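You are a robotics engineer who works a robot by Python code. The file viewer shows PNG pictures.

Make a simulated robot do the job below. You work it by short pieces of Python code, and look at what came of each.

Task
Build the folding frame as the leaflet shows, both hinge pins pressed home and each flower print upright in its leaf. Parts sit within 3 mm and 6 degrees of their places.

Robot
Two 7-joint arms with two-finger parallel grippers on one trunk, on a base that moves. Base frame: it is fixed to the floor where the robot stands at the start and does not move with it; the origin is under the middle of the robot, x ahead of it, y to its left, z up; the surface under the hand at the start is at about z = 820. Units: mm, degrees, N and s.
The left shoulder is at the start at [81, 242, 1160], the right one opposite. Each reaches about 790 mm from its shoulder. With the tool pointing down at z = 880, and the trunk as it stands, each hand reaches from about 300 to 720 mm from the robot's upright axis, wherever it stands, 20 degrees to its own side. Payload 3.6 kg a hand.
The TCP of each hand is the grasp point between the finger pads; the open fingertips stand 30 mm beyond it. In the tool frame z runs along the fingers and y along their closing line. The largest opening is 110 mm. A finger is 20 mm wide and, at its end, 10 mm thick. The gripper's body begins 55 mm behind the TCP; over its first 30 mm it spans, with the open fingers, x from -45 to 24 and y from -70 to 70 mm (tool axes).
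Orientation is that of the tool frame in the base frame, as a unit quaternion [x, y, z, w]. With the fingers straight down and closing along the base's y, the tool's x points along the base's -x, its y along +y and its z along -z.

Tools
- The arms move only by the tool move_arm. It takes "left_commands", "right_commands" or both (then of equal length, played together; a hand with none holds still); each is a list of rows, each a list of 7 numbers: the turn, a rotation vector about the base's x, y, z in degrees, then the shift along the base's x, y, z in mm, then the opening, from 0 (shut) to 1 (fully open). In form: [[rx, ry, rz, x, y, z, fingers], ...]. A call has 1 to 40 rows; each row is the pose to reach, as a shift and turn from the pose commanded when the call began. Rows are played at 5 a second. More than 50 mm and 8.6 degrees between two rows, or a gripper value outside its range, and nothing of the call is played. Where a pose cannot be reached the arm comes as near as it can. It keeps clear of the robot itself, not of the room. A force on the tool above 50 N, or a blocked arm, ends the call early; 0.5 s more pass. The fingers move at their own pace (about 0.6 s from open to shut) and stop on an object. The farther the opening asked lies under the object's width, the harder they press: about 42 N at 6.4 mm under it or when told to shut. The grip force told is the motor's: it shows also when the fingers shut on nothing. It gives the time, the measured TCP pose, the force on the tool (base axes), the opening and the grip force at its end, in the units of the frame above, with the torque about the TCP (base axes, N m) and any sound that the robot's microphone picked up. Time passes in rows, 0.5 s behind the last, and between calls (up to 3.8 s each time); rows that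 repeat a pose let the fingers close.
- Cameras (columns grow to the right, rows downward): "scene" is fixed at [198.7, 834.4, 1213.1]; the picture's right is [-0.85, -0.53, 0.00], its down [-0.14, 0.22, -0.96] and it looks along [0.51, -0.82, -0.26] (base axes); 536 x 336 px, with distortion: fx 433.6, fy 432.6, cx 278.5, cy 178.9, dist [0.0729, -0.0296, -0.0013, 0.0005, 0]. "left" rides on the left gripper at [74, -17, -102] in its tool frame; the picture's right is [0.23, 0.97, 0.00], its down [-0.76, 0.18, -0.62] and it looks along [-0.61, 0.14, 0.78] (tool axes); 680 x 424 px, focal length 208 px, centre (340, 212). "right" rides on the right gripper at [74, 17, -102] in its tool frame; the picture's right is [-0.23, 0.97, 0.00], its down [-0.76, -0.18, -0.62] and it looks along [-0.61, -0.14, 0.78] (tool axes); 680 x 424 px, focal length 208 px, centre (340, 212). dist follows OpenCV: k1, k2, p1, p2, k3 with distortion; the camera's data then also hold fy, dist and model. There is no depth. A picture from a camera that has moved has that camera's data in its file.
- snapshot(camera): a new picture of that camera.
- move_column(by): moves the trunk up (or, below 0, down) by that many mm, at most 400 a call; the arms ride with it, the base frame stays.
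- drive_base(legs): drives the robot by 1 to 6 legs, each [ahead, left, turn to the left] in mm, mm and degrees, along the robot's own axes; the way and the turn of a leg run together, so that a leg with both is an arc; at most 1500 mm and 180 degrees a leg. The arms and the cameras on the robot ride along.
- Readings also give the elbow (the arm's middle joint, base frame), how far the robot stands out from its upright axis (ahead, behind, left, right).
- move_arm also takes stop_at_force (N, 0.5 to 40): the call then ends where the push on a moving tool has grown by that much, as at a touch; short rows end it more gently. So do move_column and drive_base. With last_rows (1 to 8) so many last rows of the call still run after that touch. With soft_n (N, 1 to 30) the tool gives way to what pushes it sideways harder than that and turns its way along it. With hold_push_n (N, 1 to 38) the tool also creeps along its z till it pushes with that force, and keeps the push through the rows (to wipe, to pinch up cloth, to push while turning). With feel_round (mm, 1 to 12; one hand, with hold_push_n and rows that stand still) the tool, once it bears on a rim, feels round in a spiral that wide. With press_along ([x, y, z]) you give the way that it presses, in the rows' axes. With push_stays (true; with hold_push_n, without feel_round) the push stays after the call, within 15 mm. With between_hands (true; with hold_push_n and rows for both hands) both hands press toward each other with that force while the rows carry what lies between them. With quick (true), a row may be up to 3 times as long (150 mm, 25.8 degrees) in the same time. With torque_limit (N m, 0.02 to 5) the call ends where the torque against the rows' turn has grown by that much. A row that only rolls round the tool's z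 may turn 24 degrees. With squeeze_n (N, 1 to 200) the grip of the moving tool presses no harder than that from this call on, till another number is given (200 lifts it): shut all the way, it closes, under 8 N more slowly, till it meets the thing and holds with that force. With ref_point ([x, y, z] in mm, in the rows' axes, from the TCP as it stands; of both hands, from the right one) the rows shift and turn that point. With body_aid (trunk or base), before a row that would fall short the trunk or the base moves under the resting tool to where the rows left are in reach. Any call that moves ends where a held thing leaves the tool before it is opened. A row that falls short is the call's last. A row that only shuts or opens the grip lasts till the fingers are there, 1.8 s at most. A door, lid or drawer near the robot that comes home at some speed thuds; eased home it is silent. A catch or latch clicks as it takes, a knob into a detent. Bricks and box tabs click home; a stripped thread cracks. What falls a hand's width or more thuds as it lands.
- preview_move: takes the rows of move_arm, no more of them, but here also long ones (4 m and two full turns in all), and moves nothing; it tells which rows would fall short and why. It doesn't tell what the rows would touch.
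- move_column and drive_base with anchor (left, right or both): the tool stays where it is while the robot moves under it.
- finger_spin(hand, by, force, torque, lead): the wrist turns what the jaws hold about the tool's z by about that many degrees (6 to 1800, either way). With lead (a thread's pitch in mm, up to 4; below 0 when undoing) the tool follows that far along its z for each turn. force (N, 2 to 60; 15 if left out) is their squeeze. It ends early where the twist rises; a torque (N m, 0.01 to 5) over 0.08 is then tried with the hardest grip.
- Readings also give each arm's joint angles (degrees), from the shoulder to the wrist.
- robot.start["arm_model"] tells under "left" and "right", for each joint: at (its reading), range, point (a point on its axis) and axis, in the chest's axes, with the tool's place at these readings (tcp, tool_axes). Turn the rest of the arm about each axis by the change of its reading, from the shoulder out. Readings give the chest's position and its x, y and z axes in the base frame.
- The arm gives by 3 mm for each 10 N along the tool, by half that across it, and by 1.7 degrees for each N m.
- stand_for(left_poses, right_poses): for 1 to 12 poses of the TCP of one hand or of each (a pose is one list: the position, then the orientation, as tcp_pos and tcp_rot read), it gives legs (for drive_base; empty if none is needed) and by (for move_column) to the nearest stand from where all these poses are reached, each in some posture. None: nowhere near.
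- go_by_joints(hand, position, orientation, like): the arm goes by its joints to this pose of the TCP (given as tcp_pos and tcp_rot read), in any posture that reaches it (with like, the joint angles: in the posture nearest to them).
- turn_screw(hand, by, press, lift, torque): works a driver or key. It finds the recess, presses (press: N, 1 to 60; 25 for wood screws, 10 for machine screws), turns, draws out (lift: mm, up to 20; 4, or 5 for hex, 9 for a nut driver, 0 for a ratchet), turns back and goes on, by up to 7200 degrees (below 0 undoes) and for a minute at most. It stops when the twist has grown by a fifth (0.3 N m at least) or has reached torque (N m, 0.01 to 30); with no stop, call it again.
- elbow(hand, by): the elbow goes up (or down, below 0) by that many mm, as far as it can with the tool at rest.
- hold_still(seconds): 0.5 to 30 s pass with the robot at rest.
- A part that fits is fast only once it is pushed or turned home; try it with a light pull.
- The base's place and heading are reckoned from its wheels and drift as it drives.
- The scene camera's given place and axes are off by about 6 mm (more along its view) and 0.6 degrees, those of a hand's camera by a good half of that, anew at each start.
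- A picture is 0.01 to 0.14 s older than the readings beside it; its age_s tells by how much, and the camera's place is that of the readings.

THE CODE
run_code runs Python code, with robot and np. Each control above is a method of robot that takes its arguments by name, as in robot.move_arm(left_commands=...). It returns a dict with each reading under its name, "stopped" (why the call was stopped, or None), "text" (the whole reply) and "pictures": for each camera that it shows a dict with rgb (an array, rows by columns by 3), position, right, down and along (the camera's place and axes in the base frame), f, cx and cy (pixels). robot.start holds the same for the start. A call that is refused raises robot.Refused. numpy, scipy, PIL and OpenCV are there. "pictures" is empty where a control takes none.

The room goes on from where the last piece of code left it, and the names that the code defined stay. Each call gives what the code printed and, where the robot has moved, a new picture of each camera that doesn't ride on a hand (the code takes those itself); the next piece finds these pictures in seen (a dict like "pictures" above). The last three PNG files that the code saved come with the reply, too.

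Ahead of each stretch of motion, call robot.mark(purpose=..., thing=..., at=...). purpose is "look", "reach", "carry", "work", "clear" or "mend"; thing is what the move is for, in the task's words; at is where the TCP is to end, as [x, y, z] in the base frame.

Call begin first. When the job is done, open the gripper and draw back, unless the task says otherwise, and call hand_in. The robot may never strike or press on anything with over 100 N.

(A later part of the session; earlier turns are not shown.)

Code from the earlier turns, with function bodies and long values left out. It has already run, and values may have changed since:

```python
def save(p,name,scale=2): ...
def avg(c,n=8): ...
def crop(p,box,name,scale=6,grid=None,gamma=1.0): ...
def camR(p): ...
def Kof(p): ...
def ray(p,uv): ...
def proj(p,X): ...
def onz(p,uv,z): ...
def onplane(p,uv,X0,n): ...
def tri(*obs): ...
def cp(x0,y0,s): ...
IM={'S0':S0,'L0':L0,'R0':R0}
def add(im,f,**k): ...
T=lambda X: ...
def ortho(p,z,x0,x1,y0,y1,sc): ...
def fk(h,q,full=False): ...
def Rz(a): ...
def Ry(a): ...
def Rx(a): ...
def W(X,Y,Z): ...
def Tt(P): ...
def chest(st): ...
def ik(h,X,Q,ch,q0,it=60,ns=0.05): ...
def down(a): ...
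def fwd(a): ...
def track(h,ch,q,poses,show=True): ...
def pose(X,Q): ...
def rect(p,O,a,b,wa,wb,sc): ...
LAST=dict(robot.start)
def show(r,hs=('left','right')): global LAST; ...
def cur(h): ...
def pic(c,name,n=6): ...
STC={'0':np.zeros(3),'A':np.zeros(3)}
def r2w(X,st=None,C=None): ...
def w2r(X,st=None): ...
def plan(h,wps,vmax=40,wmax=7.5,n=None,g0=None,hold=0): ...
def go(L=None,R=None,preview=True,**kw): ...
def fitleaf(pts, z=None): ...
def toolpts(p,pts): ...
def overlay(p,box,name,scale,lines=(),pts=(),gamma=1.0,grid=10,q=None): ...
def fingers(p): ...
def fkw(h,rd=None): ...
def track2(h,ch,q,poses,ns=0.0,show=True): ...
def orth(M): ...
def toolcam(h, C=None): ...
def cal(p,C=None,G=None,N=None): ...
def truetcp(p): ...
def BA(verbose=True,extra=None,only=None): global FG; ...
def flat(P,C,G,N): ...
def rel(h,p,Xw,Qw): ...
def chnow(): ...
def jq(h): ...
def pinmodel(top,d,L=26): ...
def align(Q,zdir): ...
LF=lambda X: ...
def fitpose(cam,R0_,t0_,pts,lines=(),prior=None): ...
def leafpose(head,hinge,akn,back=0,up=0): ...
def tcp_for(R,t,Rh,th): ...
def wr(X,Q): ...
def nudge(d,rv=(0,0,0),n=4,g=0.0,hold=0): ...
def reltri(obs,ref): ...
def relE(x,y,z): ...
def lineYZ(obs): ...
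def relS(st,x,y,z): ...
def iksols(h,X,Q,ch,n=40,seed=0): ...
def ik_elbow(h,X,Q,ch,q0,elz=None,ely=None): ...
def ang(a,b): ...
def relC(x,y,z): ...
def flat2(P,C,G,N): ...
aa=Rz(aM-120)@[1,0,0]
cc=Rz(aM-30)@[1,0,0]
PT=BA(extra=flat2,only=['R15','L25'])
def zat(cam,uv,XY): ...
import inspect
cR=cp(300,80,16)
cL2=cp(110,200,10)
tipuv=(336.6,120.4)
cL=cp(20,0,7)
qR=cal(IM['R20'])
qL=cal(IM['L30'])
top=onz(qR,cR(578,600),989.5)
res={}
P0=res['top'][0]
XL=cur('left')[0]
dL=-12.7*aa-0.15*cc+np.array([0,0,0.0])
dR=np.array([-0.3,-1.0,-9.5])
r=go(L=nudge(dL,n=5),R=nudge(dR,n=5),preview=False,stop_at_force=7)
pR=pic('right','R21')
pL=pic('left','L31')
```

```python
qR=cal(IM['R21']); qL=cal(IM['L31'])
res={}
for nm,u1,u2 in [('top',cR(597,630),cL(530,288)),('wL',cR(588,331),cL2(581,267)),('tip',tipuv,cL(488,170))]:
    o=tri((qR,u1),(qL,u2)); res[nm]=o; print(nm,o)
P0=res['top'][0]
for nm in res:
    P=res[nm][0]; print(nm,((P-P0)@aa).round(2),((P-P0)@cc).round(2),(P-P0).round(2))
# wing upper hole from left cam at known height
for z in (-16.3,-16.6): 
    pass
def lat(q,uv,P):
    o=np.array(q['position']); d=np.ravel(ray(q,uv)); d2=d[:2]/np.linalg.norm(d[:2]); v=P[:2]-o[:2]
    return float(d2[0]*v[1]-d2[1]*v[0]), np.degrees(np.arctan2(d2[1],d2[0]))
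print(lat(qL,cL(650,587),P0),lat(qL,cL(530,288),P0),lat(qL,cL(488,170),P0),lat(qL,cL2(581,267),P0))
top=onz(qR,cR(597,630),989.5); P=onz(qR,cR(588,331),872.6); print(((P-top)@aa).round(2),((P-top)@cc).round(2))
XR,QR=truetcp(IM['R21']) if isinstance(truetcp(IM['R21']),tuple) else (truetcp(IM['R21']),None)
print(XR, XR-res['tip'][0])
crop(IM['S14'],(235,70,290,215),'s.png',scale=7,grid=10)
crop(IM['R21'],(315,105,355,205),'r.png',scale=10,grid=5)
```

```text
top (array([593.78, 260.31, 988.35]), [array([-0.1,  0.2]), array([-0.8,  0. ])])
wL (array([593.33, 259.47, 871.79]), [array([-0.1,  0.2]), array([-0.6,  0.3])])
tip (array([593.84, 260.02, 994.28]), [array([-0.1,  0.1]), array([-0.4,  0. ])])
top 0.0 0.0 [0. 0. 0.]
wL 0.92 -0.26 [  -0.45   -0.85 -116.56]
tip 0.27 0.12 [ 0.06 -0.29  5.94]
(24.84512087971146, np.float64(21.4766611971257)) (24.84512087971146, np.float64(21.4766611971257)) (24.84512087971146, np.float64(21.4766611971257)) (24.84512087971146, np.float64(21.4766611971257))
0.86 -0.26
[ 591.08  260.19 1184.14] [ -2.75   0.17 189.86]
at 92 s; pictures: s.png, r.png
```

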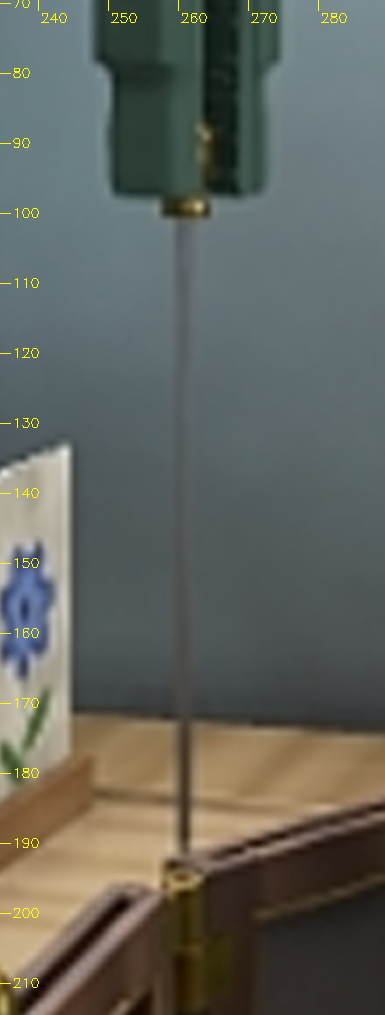

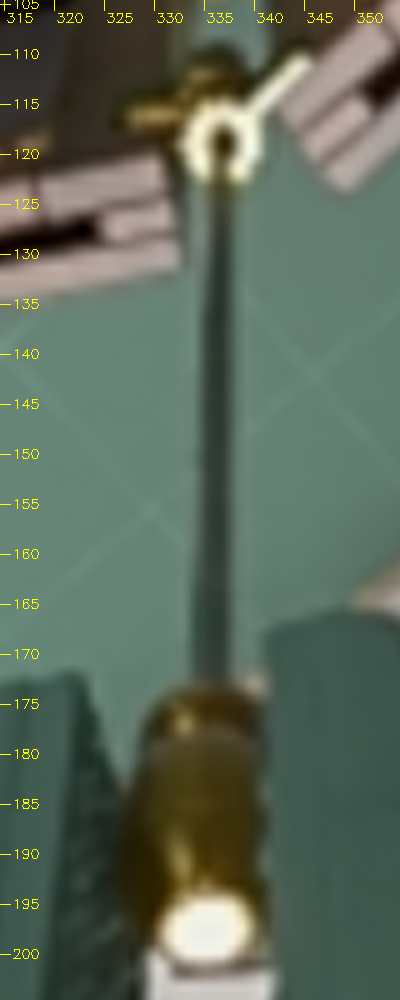

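```python
tip=res['tip'][0]; qS=cal(IM['S14'])
print([proj(qS,tip+np.array([0,0,h])).round(2) for h in (0,50,100,150)])
print([proj(qR,tip+np.array([0,0,h])).round(2) for h in (0,50,100,140,150,170,175,180)])
g=IM['S14']['rgb'].astype(float).mean(2)
def centre(g,y,x0,x1,dark=True):
    row=g[y,x0:x1]; bg=np.linspace(row[0],row[-1],len(row)); w=np.abs(row-bg); 
    return (w*np.arange(x0,x1)).sum()/w.sum(), w.max()
im=IM['S14']['rgb'].astype(float); dd=im[...,0]-im[...,2]
for y in range(104,190,8): print(y,np.round(centre(dd,y,257,266),2),np.round(centre(g,y,257,266),2))
g2=IM['R21']['rgb'].astype(float).mean(2)
for y in range(126,172,6): print(y,np.round(centre(g2,y,332,341),2))
```

```text
[array([[259.96, 192.57]]), array([[259.78, 163.9 ]]), array([[259.58, 134.11]]), array([[259.36, 103.07]])]
[array([[336.55, 120.48]]), array([[336.54, 133.19]]), array([[336.53, 150.91]]), array([[336.51, 171.04]]), array([[336.51, 177.31]]), array([[336.5, 191.9]]), array([[336.5 , 196.05]]), array([[336.49, 200.45]])]
104 [260.94   7.08] [260.72  22.18]
112 [260.97   8.33] [260.69  15.31]
120 [260.77   6.58] [260.77  11.64]
128 [260.82   5.17] [260.81   6.14]
136 [260.6    5.25] [260.54   5.43]
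144 [260.64   5.6 ] [260.78   4.64]
152 [260.51   7.37] [260.17   5.3 ]
160 [260.63   9.08] [260.7    9.86]
168 [260.64   9.08] [260.43   2.13]
176 [260.89  31.83] [260.8   63.58]
184 [260.72  28.67] [260.63  56.67]
126 [336.06  51.11]
132 [336.46  63.69]
138 [336.22  68.25]
144 [336.19  67.39]
150 [336.07  63.83]
156 [336.09  65.17]
162 [335.86  57.92]
168 [335.71  60.67]
at 92 s; pictures: none, as the robot has not moved
```

```python
XR=cur('right')[0]
robot.mark(purpose='carry',thing='hinge pin',at=[float(XR[0]+1.1),float(XR[1]+0.9),1024.0])
r=go(L=nudge(-0.9*aa+0.15*cc,n=2),R=nudge(np.array([1.15,0.95,-3.6]),rv=(-0.21,0.36,0),n=2),preview=False)
pR=pic('right','R22'); pL=pic('left','L32'); pS=pic('scene','S15')
crop(pR,(300,80,360,135),'r.png',scale=16,grid=5)
crop(pL,(20,0,200,140),'l.png',scale=7,grid=10)
crop(pL,(110,200,210,280),'l2.png',scale=10,grid=10)
```

```text
t 93.0 stopped None base [155.6, -70.6, 36.5]
left [549.1, 143.5, 931.5] [0.7, -0.075, 0.706, 0.074] F [-0.4, -1.3, 2.2] T [-0.05, -0.01, -0.04] w 17.4 g 41.5 q [66.2, 27.7, -101.9, 116.7, -33.7, -55.9, -62.4]
right [593.2, 260.1, 1178.1] [0.071, 0.997, -0.002, -0.002] F [0.0, 0.3, -0.5] T [-0.02, 0.0, -0.01] w 11.4 g 42.2 q [129.4, -1.5, -101.5, 51.7, -102.1, 123.3, -125.6]
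  | left joints allow a turn about the tool's z of: [160.0, -310.0]
  | right joints allow a turn about the tool's z of: [320.0, -40.0]
at 93 s; pictures: scene, r.png, l.png, l2.png
```

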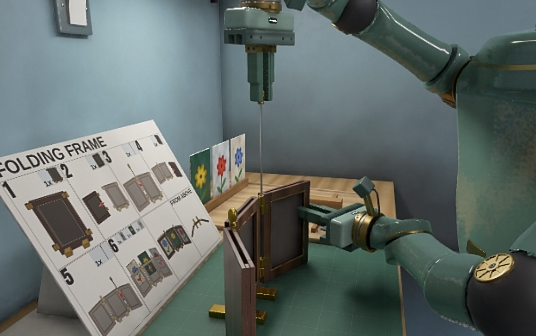

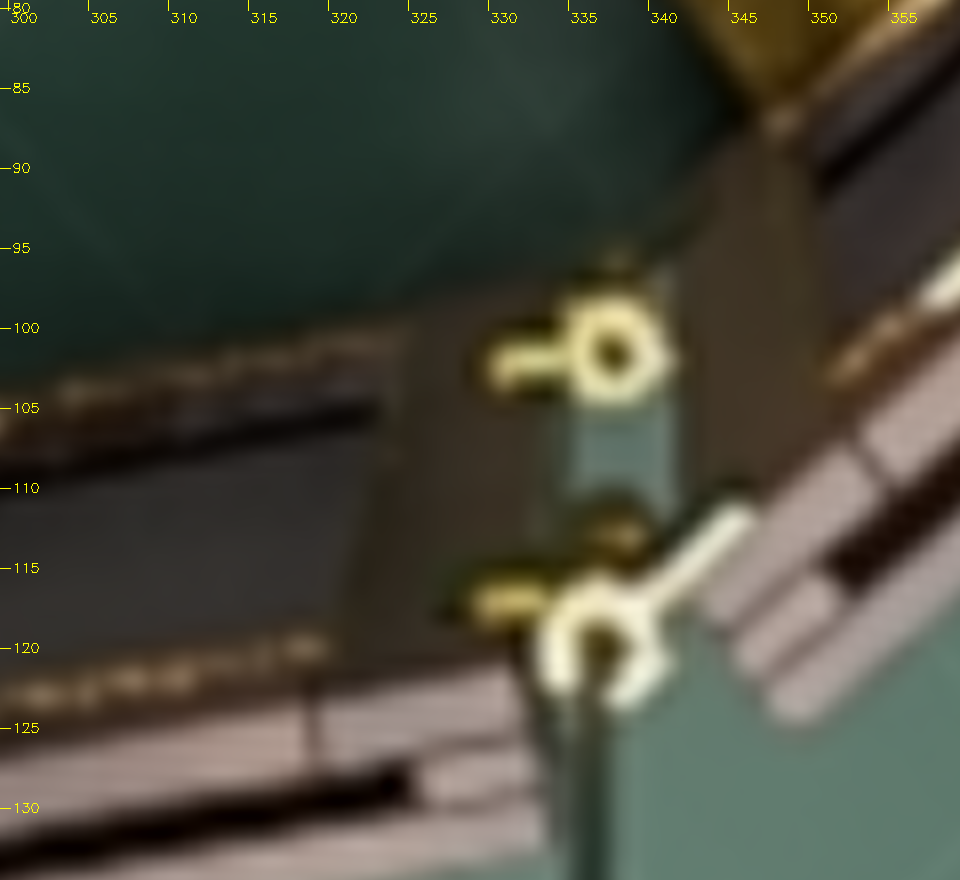

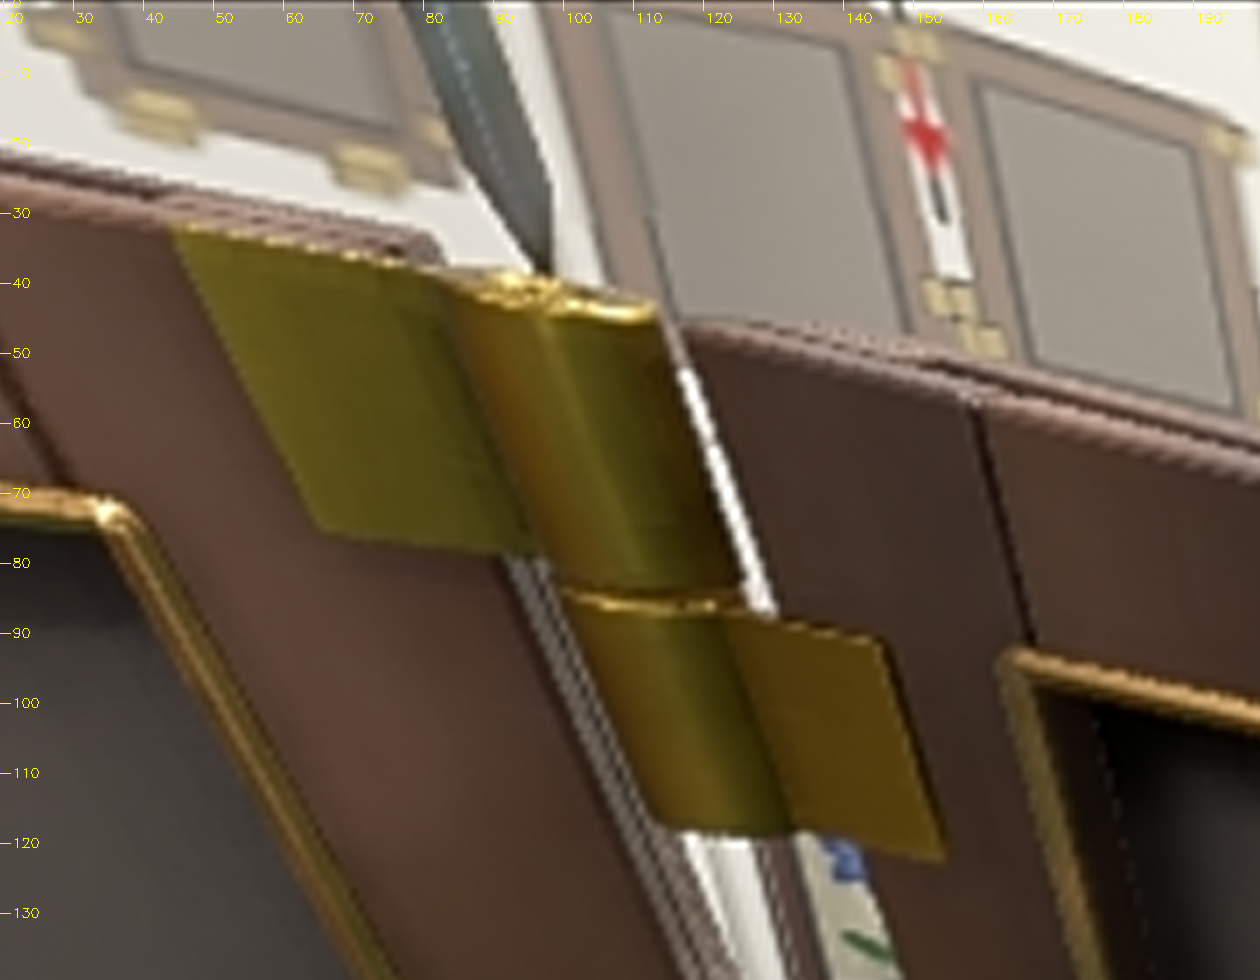

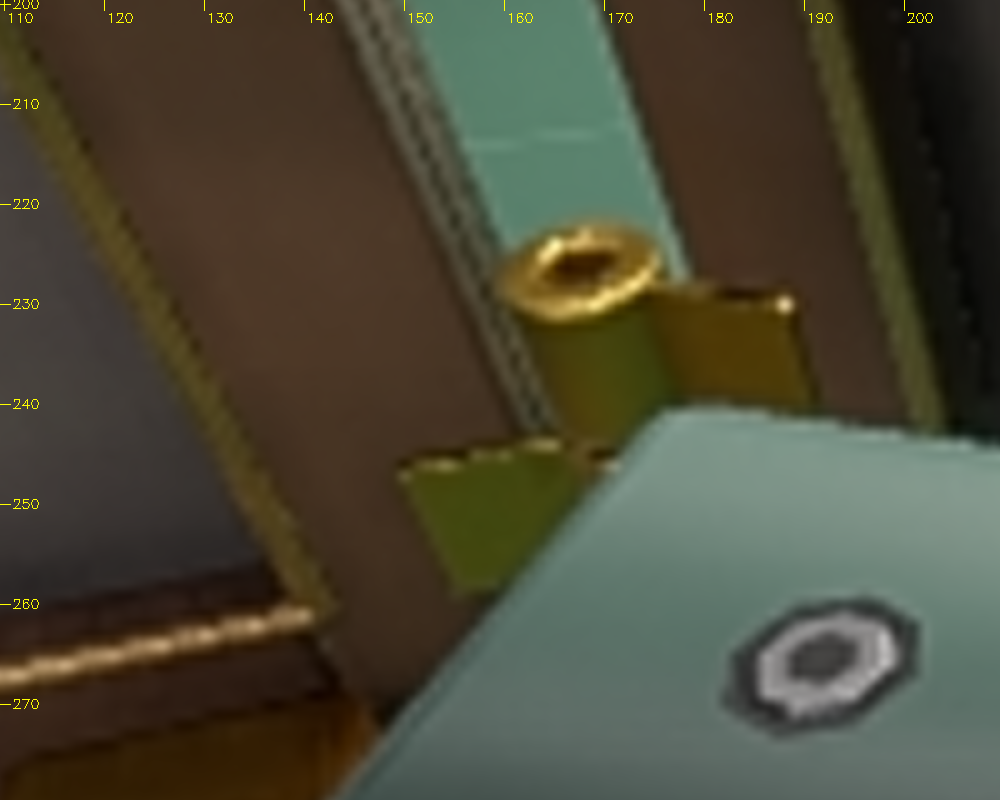

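```python
XR=cur('right')[0]
robot.mark(purpose='work',thing='hinge pin',at=[float(XR[0]),float(XR[1]+0.4),1024.0])
rows=[[0,0,0,0.0,0.4,-2.0,0.0]]+[[0,0,0,0.0,0.4,-2.0-5.0*k,0.0] for k in range(1,29)]
r=go(R=rows,preview=False,stop_at_force=13)
print(r['text'][-600:])
pR=pic('right','R23'); pL=pic('left','L33'); pS=pic('scene','S16')
save(pR,'r.png')
crop(pL,(20,0,260,280),'l.png',scale=4,grid=20)
crop(pS,(220,130,320,290),'s.png',scale=6,grid=10)
```

```text
t 99.3 stopped None base [155.6, -70.6, 36.5]
right [592.8, 261.5, 1040.2] [0.07, 0.998, -0.001, -0.001] F [-1.5, -0.7, 6.0] T [0.0, -0.01, -0.01] w 11.4 g 42.1 q [114.8, 4.1, -100.6, 67.7, -105.9, 105.7, -107.1]
  | right joints allow a turn about the tool's z of: [300.0, -60.0]
1040.2]
right_tcp_rot: [0.07, 0.998, -0.001, -0.001]
right_force: [-1.5, -0.7, 6.0]
right_wrist_torque: [0.0, -0.01, -0.01]
right_gripper_width: 11.4
right_grasp_force: 42.1
right_joint angles: [114.8, 4.1, -100.6, 67.7, -105.9, 105.7, -107.1]
right_elbow: [605.7, -29.7, 1234.0]
right joints allow a turn about the tool's z of: [300.0, -60.0]
trunk travel left (down, up): [-276.0, 487.0]
robot x, y, heading: [155.6, -70.6, 36.5]
stands out: [602.0, 319.0, 425.0, 305.0]
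chest position: [207.1, -31.5, 1163.1]
chest axes: [[0.7922, 0.5862, -0.1698], [-0.5948, 0.8039, 0.0], [0.1365, 0.101, 0.9855]]
at 99 s; pictures: scene, r.png, l.png, s.png
```

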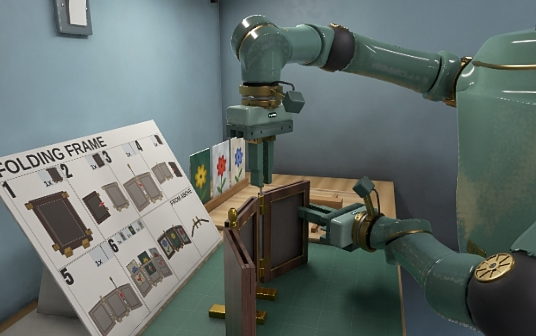

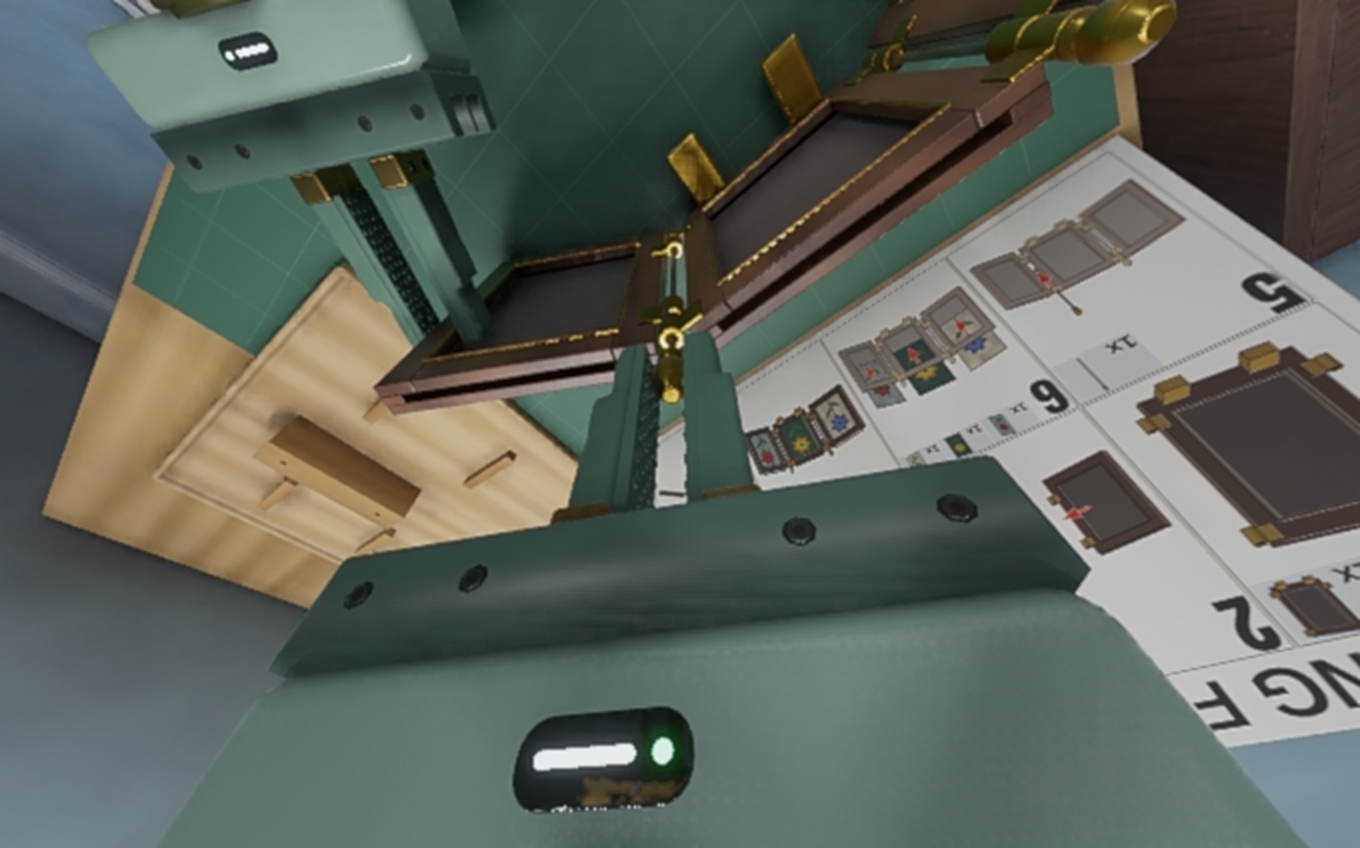

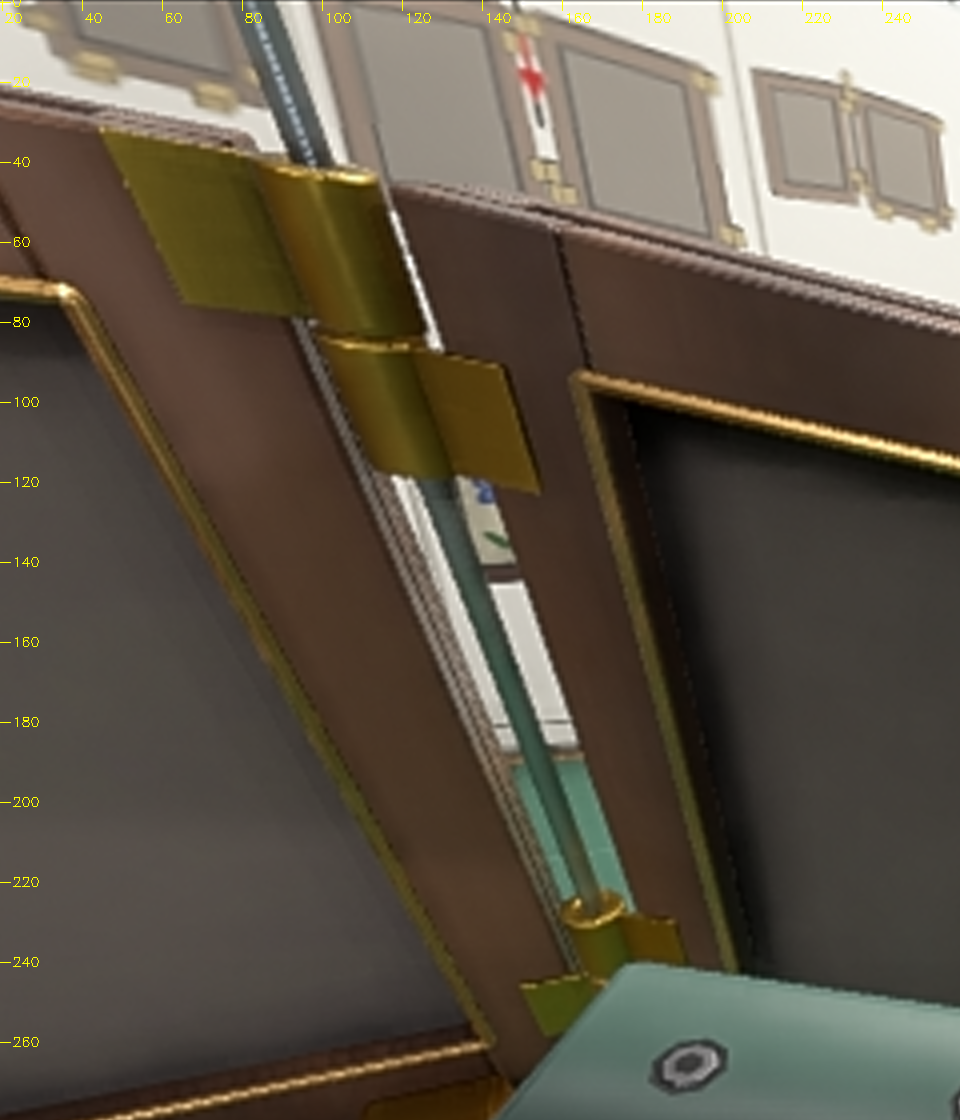

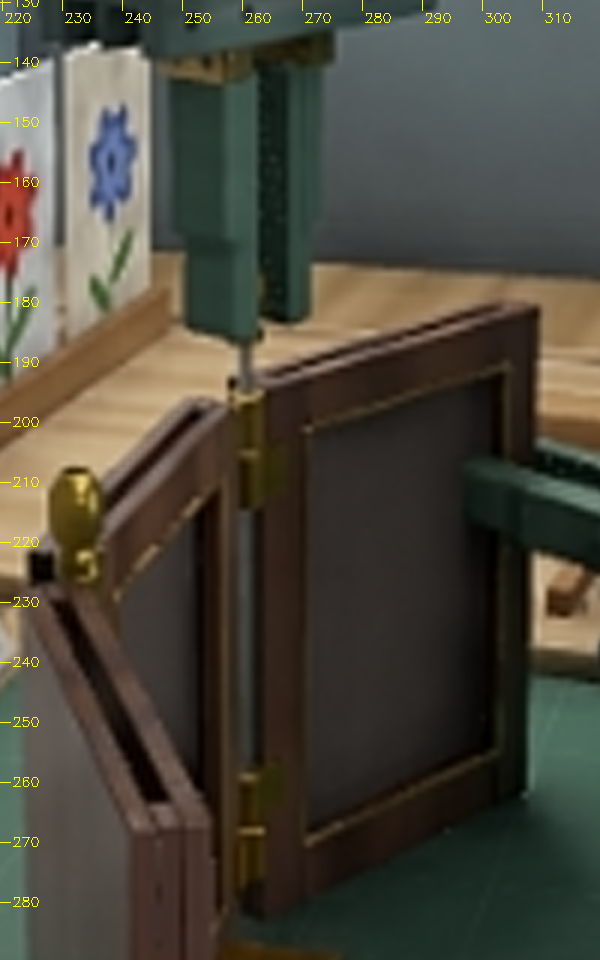

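```python
XR=cur('right')[0]
robot.mark(purpose='work',thing='hinge pin',at=[float(XR[0]),float(XR[1]),1025.0])
rows=[[0,0,0,-0.2,-0.1,-d,0.0] for d in (3,6,9,11,13,14.5,16,17,18)]
r=go(R=rows,preview=False,stop_at_force=11)
print([l for l in r['text'].split('\n') if 'sound' in l.lower() or 'click' in l.lower() or 'snap' in l.lower() or 'micro' in l.lower()])
pR=pic('right','R24'); pL=pic('left','L34'); pS=pic('scene','S17')
crop(pR,(300,120,380,220),'r.png',scale=10,grid=10)
crop(pL,(20,0,200,140),'l.png',scale=7,grid=10)
crop(pS,(220,130,320,290),'s.png',scale=6,grid=10)
```

```text
t 101.3 stopped None base [155.6, -70.6, 36.5]
right [594.1, 260.1, 1024.6] [0.071, 0.998, -0.001, -0.001] F [0.4, -2.1, 13.2] T [-0.15, -0.06, -0.02] w 11.4 g 42.0 q [113.1, 4.3, -100.9, 68.4, -106.5, 104.0, -105.8]
  | right joints allow a turn about the tool's z of: [300.0, -60.0]
  | heard: snap
['heard: snap']
at 101 s; pictures: scene, r.png, l.png, s.png
```

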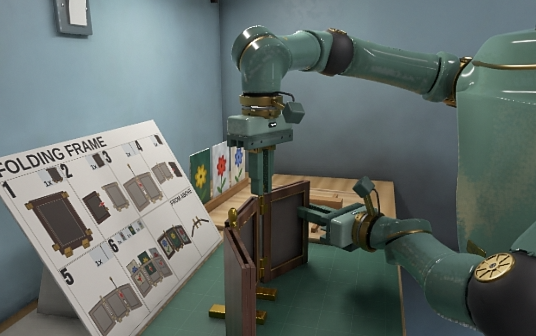

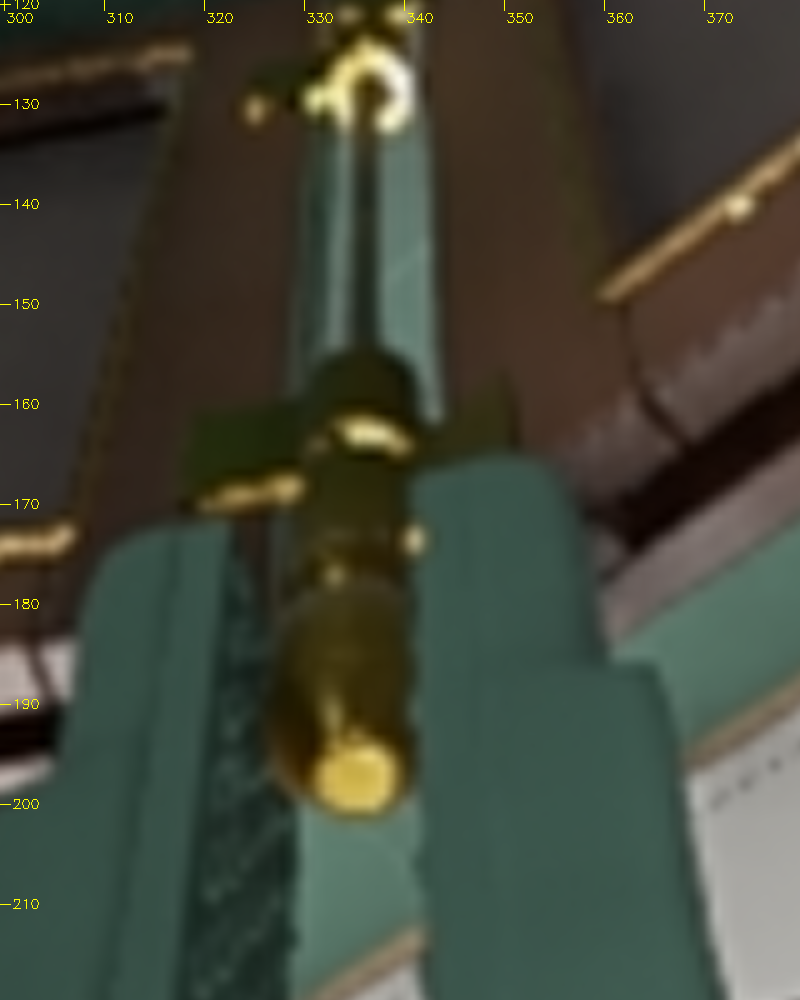

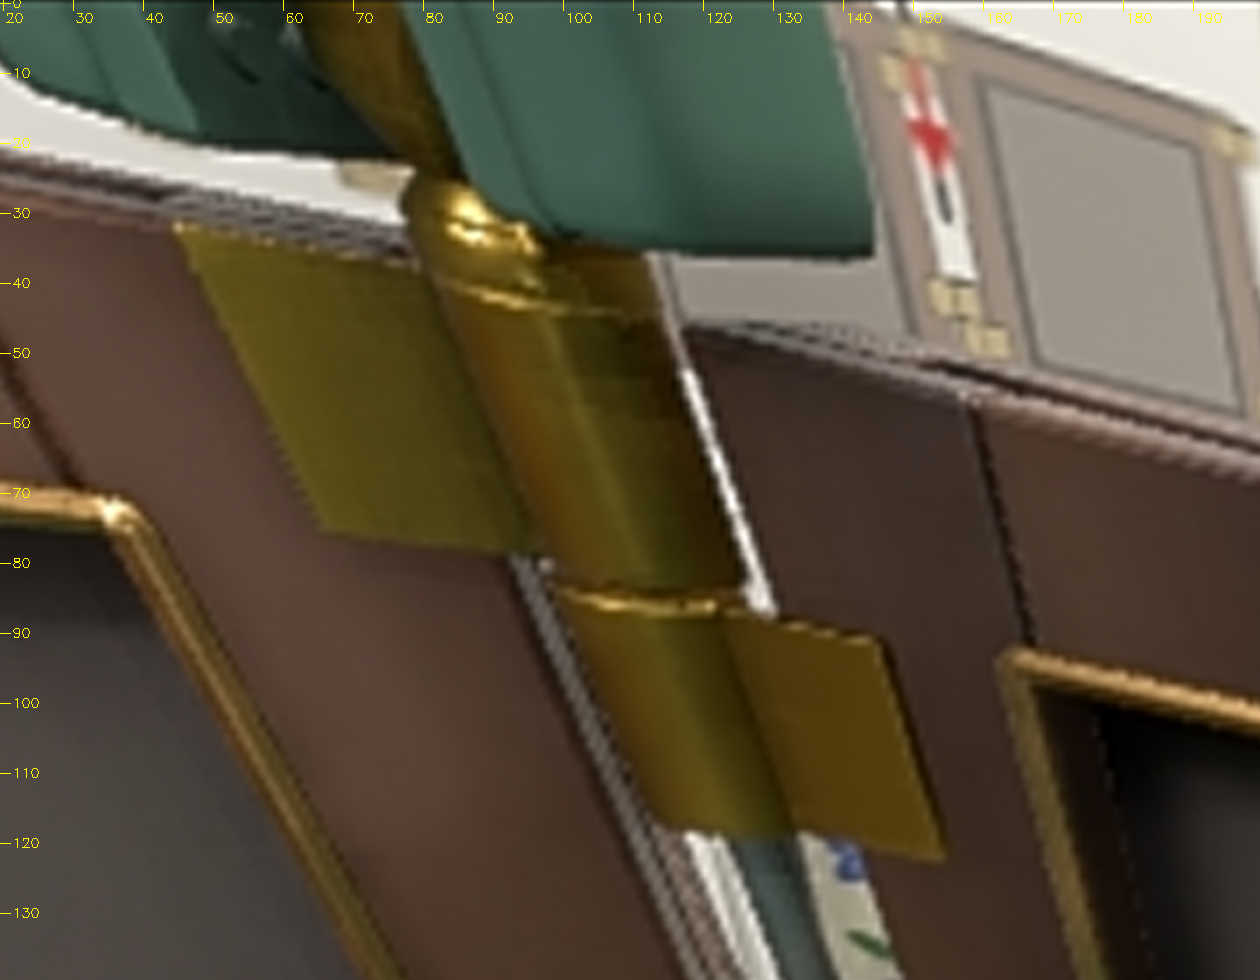

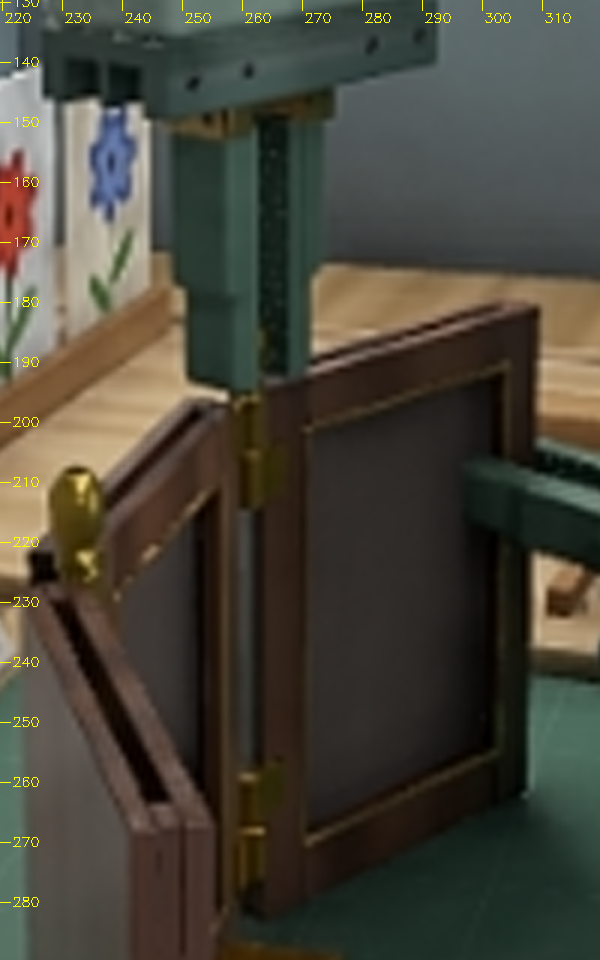

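```python
XR=cur('right')[0]
robot.mark(purpose='work',thing='hinge pin',at=[float(XR[0]),float(XR[1]),float(XR[2]+0.5)])
r=go(R=[[0,0,0,0,0,d,0.0] for d in (3,6,8.3)],preview=False)
pR=pic('right','R25'); pL=pic('left','L35')
crop(pL,(20,0,200,140),'l.png',scale=7,grid=10)
crop(pR,(170,140,340,230),'r.png',scale=8,grid=10)
crop(pR,(340,0,620,200),'r2.png',scale=5,grid=20)
```

```text
t 102.3 stopped None base [155.6, -70.6, 36.5]
right [594.3, 260.7, 1025.2] [0.07, 0.998, -0.001, -0.002] F [-0.2, 0.3, -4.7] T [0.1, 0.01, 0.01] w 11.4 g 42.2 q [113.4, 4.4, -100.9, 68.6, -106.4, 104.0, -105.8]
  | right joints allow a turn about the tool's z of: [300.0, -60.0]
at 102 s; pictures: scene, l.png, r.png, r2.png
```

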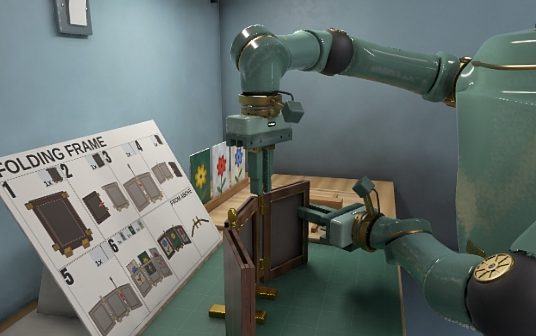

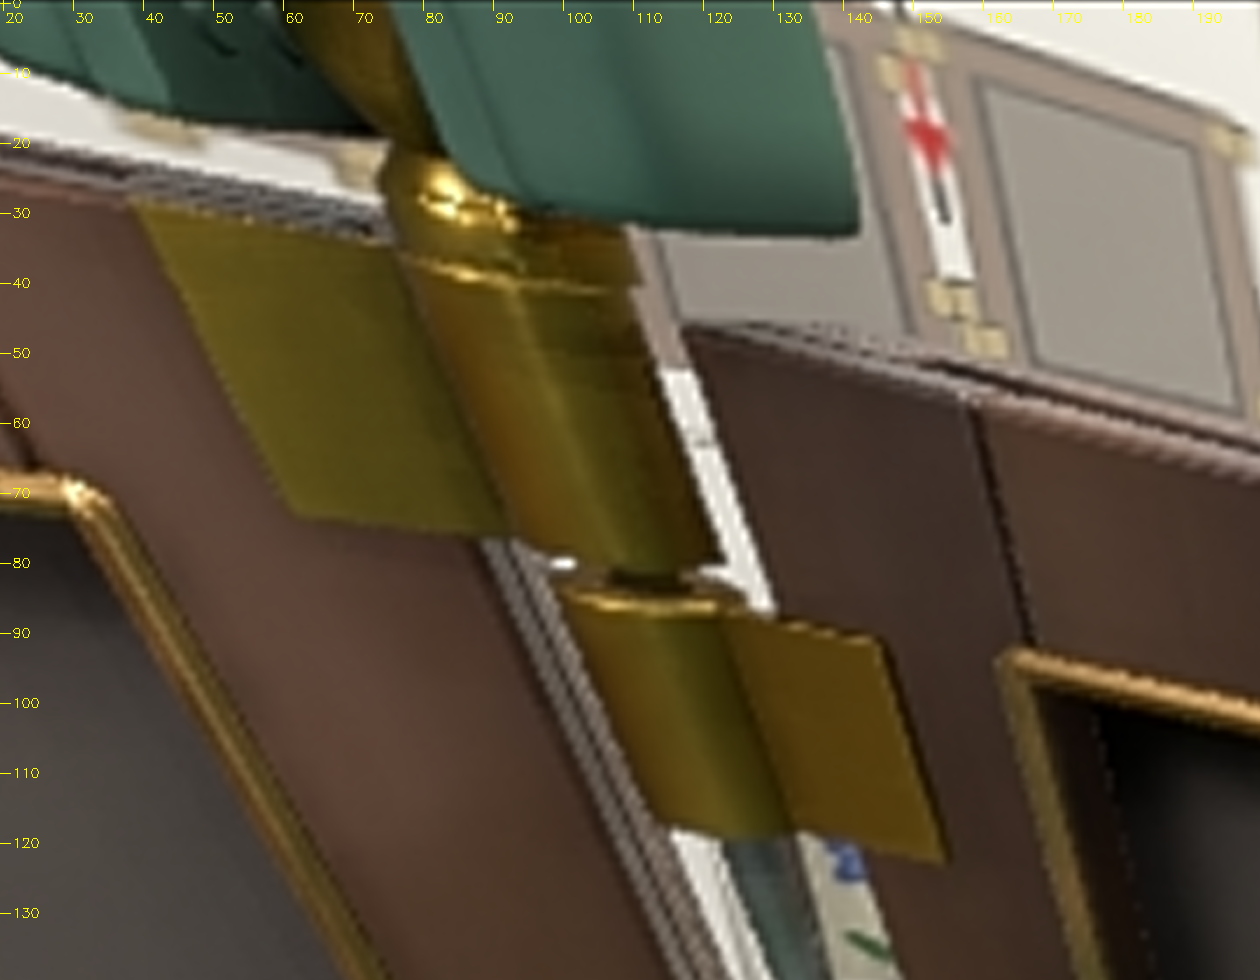

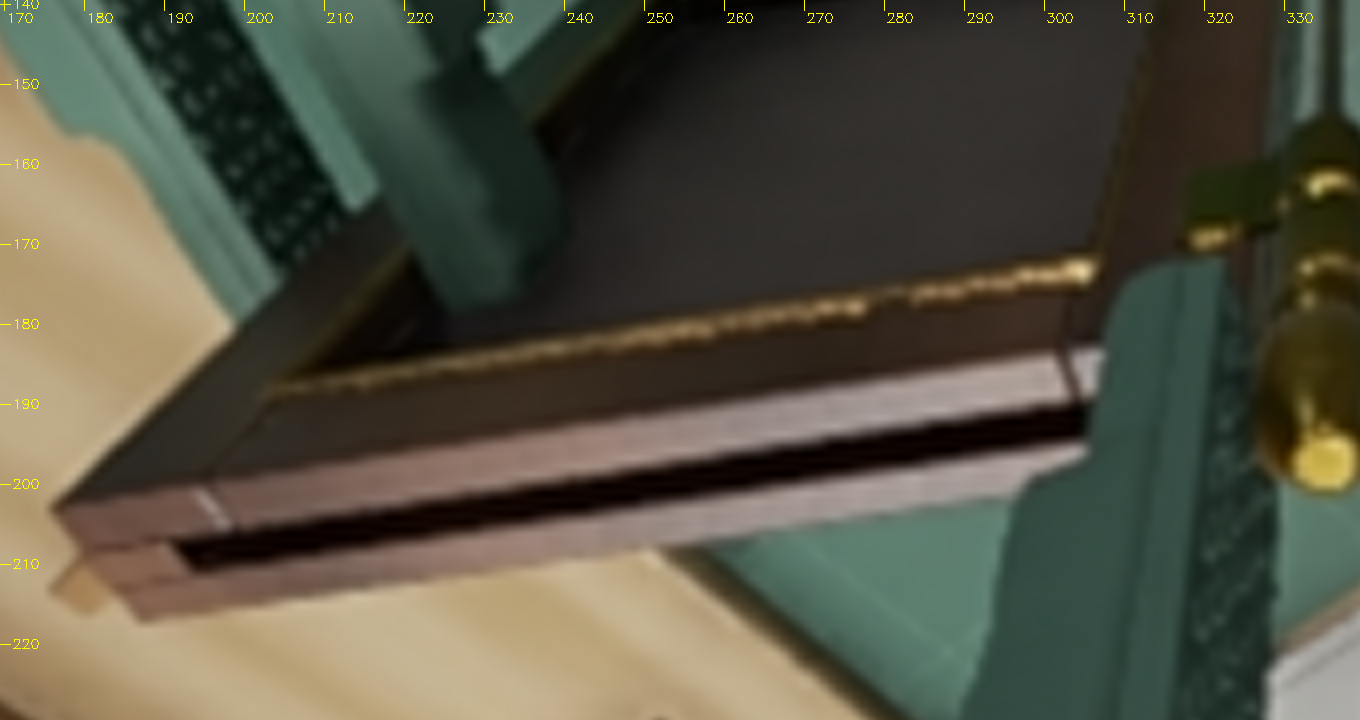

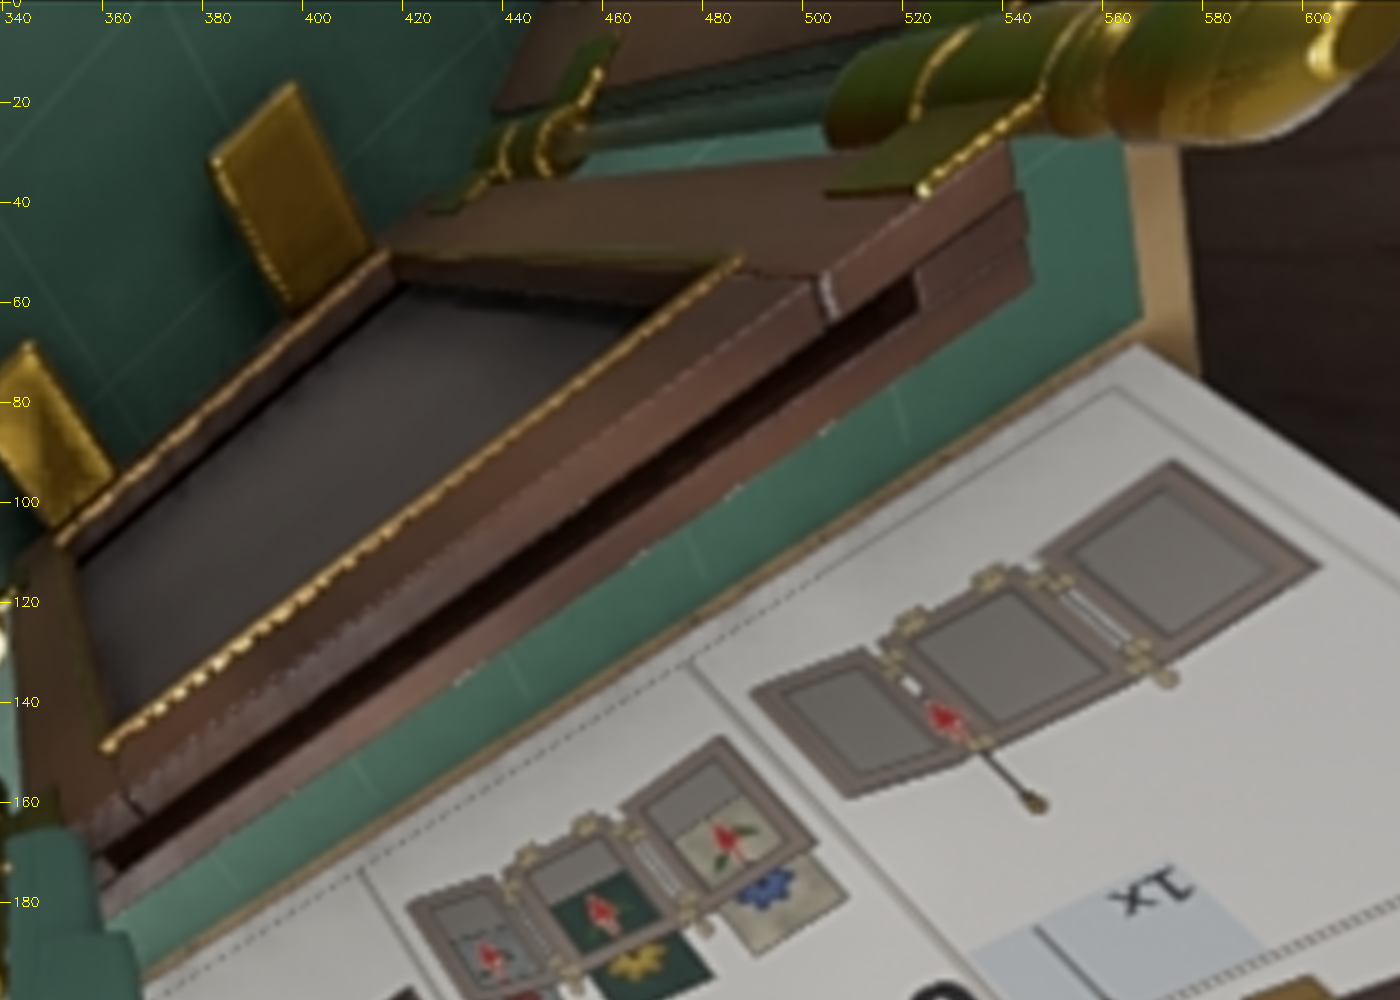

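```python
q=cal(IM['R25']); c1=cp(170,140,8); c2=cp(340,0,5)
def hd(a,b): return np.degrees(np.arctan2(b[1]-a[1],b[0]-a[0]))
rw=[onz(q,c1(*u),990.0) for u in [(170,541),(1085,405),(195,571),(1085,441),(52,512),(1100,347),(140,621),(1000,497)]]
mi=[onz(q,c2(*u),990.3) for u in [(103,858),(915,272),(120,875),(921,305),(105,917),(1033,283)]]
for i in range(0,8,2): print('rw',rw[i].round(1),rw[i+1].round(1),hd(rw[i],rw[i+1]))
for i in range(0,6,2): print('mid',mi[i].round(1),mi[i+1].round(1),hd(mi[i],mi[i+1]),np.linalg.norm(mi[i]-mi[i+1]))
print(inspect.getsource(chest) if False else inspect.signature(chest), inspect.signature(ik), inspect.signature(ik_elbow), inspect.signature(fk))
print({k:np.round(v,1) for k,v in PT.items() if k[0] in 'yrb' or k.startswith('mS') or k.startswith('wS')})
print(STC)
print(LAST['text'])
```

```text
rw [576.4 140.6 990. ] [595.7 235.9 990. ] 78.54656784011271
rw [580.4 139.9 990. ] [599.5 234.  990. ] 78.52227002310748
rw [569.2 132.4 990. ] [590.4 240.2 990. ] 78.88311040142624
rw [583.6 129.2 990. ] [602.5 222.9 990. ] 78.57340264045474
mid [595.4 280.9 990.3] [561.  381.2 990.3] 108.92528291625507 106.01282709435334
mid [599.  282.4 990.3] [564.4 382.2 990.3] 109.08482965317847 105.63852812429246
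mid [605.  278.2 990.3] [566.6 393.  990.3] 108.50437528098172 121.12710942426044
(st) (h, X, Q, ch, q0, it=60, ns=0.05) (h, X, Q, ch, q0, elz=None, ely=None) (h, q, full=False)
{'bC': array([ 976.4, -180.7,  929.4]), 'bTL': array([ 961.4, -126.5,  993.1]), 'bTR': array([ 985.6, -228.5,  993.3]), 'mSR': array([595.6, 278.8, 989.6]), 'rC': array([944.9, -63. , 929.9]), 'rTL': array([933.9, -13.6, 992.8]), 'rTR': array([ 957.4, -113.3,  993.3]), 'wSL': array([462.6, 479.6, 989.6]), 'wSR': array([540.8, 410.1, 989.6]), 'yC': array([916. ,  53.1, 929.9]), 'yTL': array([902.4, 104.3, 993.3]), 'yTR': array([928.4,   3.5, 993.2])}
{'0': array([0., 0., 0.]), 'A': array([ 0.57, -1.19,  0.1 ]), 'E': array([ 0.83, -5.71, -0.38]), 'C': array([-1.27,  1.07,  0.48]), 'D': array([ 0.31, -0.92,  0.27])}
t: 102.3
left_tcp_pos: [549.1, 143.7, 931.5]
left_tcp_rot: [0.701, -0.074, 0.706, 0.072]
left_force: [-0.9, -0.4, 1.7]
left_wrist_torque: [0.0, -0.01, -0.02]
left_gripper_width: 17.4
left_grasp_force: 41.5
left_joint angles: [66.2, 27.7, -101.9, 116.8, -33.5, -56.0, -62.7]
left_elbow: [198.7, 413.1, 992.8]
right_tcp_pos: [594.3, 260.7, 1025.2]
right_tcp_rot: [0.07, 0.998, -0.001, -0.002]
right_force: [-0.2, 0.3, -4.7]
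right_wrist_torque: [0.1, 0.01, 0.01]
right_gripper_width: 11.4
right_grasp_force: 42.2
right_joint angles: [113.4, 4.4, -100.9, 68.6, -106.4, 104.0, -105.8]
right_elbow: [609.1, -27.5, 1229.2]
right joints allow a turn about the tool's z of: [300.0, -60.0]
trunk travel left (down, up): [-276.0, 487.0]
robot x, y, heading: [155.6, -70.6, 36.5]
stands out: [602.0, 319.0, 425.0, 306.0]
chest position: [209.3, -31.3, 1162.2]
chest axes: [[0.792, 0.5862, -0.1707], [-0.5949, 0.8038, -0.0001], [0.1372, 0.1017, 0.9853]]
at 102 s; pictures: none, as the robot has not moved
```

```python
tops={'y':np.array([915.3,54.0,993.3]),'r':np.array([945.6,-63.3,993.3]),'b':np.array([973.4,-177.4,993.3])}
slots={'y':(np.array([580.0,331.5,990.0]),108.7),'r':(np.array([588.8,191.7,990.0]),78.55),'b':(np.array([501.2,444.7,990.0]),138.4)}
q0=jq('right'); print(q0)
ch=chnow(); print(ch)
print(chest((124.3,-117.2,17.6,0)))
o=ik('right',tops['y']+[0,0,20],down(104.3),chest((135,-120,45,0)),q0); print(o)
print(fk('right',q0,full=True))
am=robot.start['arm_model']['right']; print([j['range'] for j in (am['joints'] if 'joints' in am else am)] if True else '')
```

```text
[ 113.4    4.4 -100.9   68.6 -106.4  104.  -105.8]
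(array([ 209.3,  -31.3, 1162.2]), array([[ 0.79, -0.59,  0.14],
       [ 0.59,  0.8 ,  0.1 ],
       [-0.17, -0.  ,  0.99]]))
(array([ 205.16,  -33.92, 1163.  ]), array([[ 0.79, -0.59,  0.14],
       [ 0.59,  0.8 ,  0.1 ],
       [-0.17, -0.  ,  0.99]]))
(array([ 116.88,   79.87, -102.73,   71.07, -127.49,  116.54,  -88.43]), np.float64(2.5460839292419616e-13), np.float64(9.92753464336424e-15), array([ 726.27, -163.69, 1178.1 ]))
(array([499.55,   4.67, -52.1 ]), array([[-0.7 ,  0.69,  0.17],
       [ 0.7 ,  0.71, -0.  ],
       [-0.12,  0.12, -0.99]]), array([[ 0.  , -1.  , -0.  ],
       [ 0.4 ,  0.  , -0.92],
       [ 0.91, -0.08,  0.4 ],
       [-0.38,  0.19,  0.91],
       [ 0.47,  0.88,  0.01],
       [-0.34,  0.75, -0.57],
       [ 0.17, -0.  , -0.99]]), array([[  19.3 , -173.7 ,    0.2 ],
       [  19.3 , -241.8 ,    0.2 ],
       [ 104.91, -248.99,   37.24],
       [ 308.97, -237.19,  119.6 ],
       [ 375.45, -168.25,  132.98],
       [ 467.12,    4.77,  135.18],
       [ 476.46,    4.74,   80.99]]))
Traceback (most recent call last):
  File "code90", line 8, in <module>
    am=robot.start['arm_model']['right']; print([j['range'] for j in (am['joints'] if 'joints' in am else am)] if True else '')
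                                                 ~^^^^^^^^^
TypeError: string indices must be integers, not 'str'
at 102 s; pictures: none, as the robot has not moved
```

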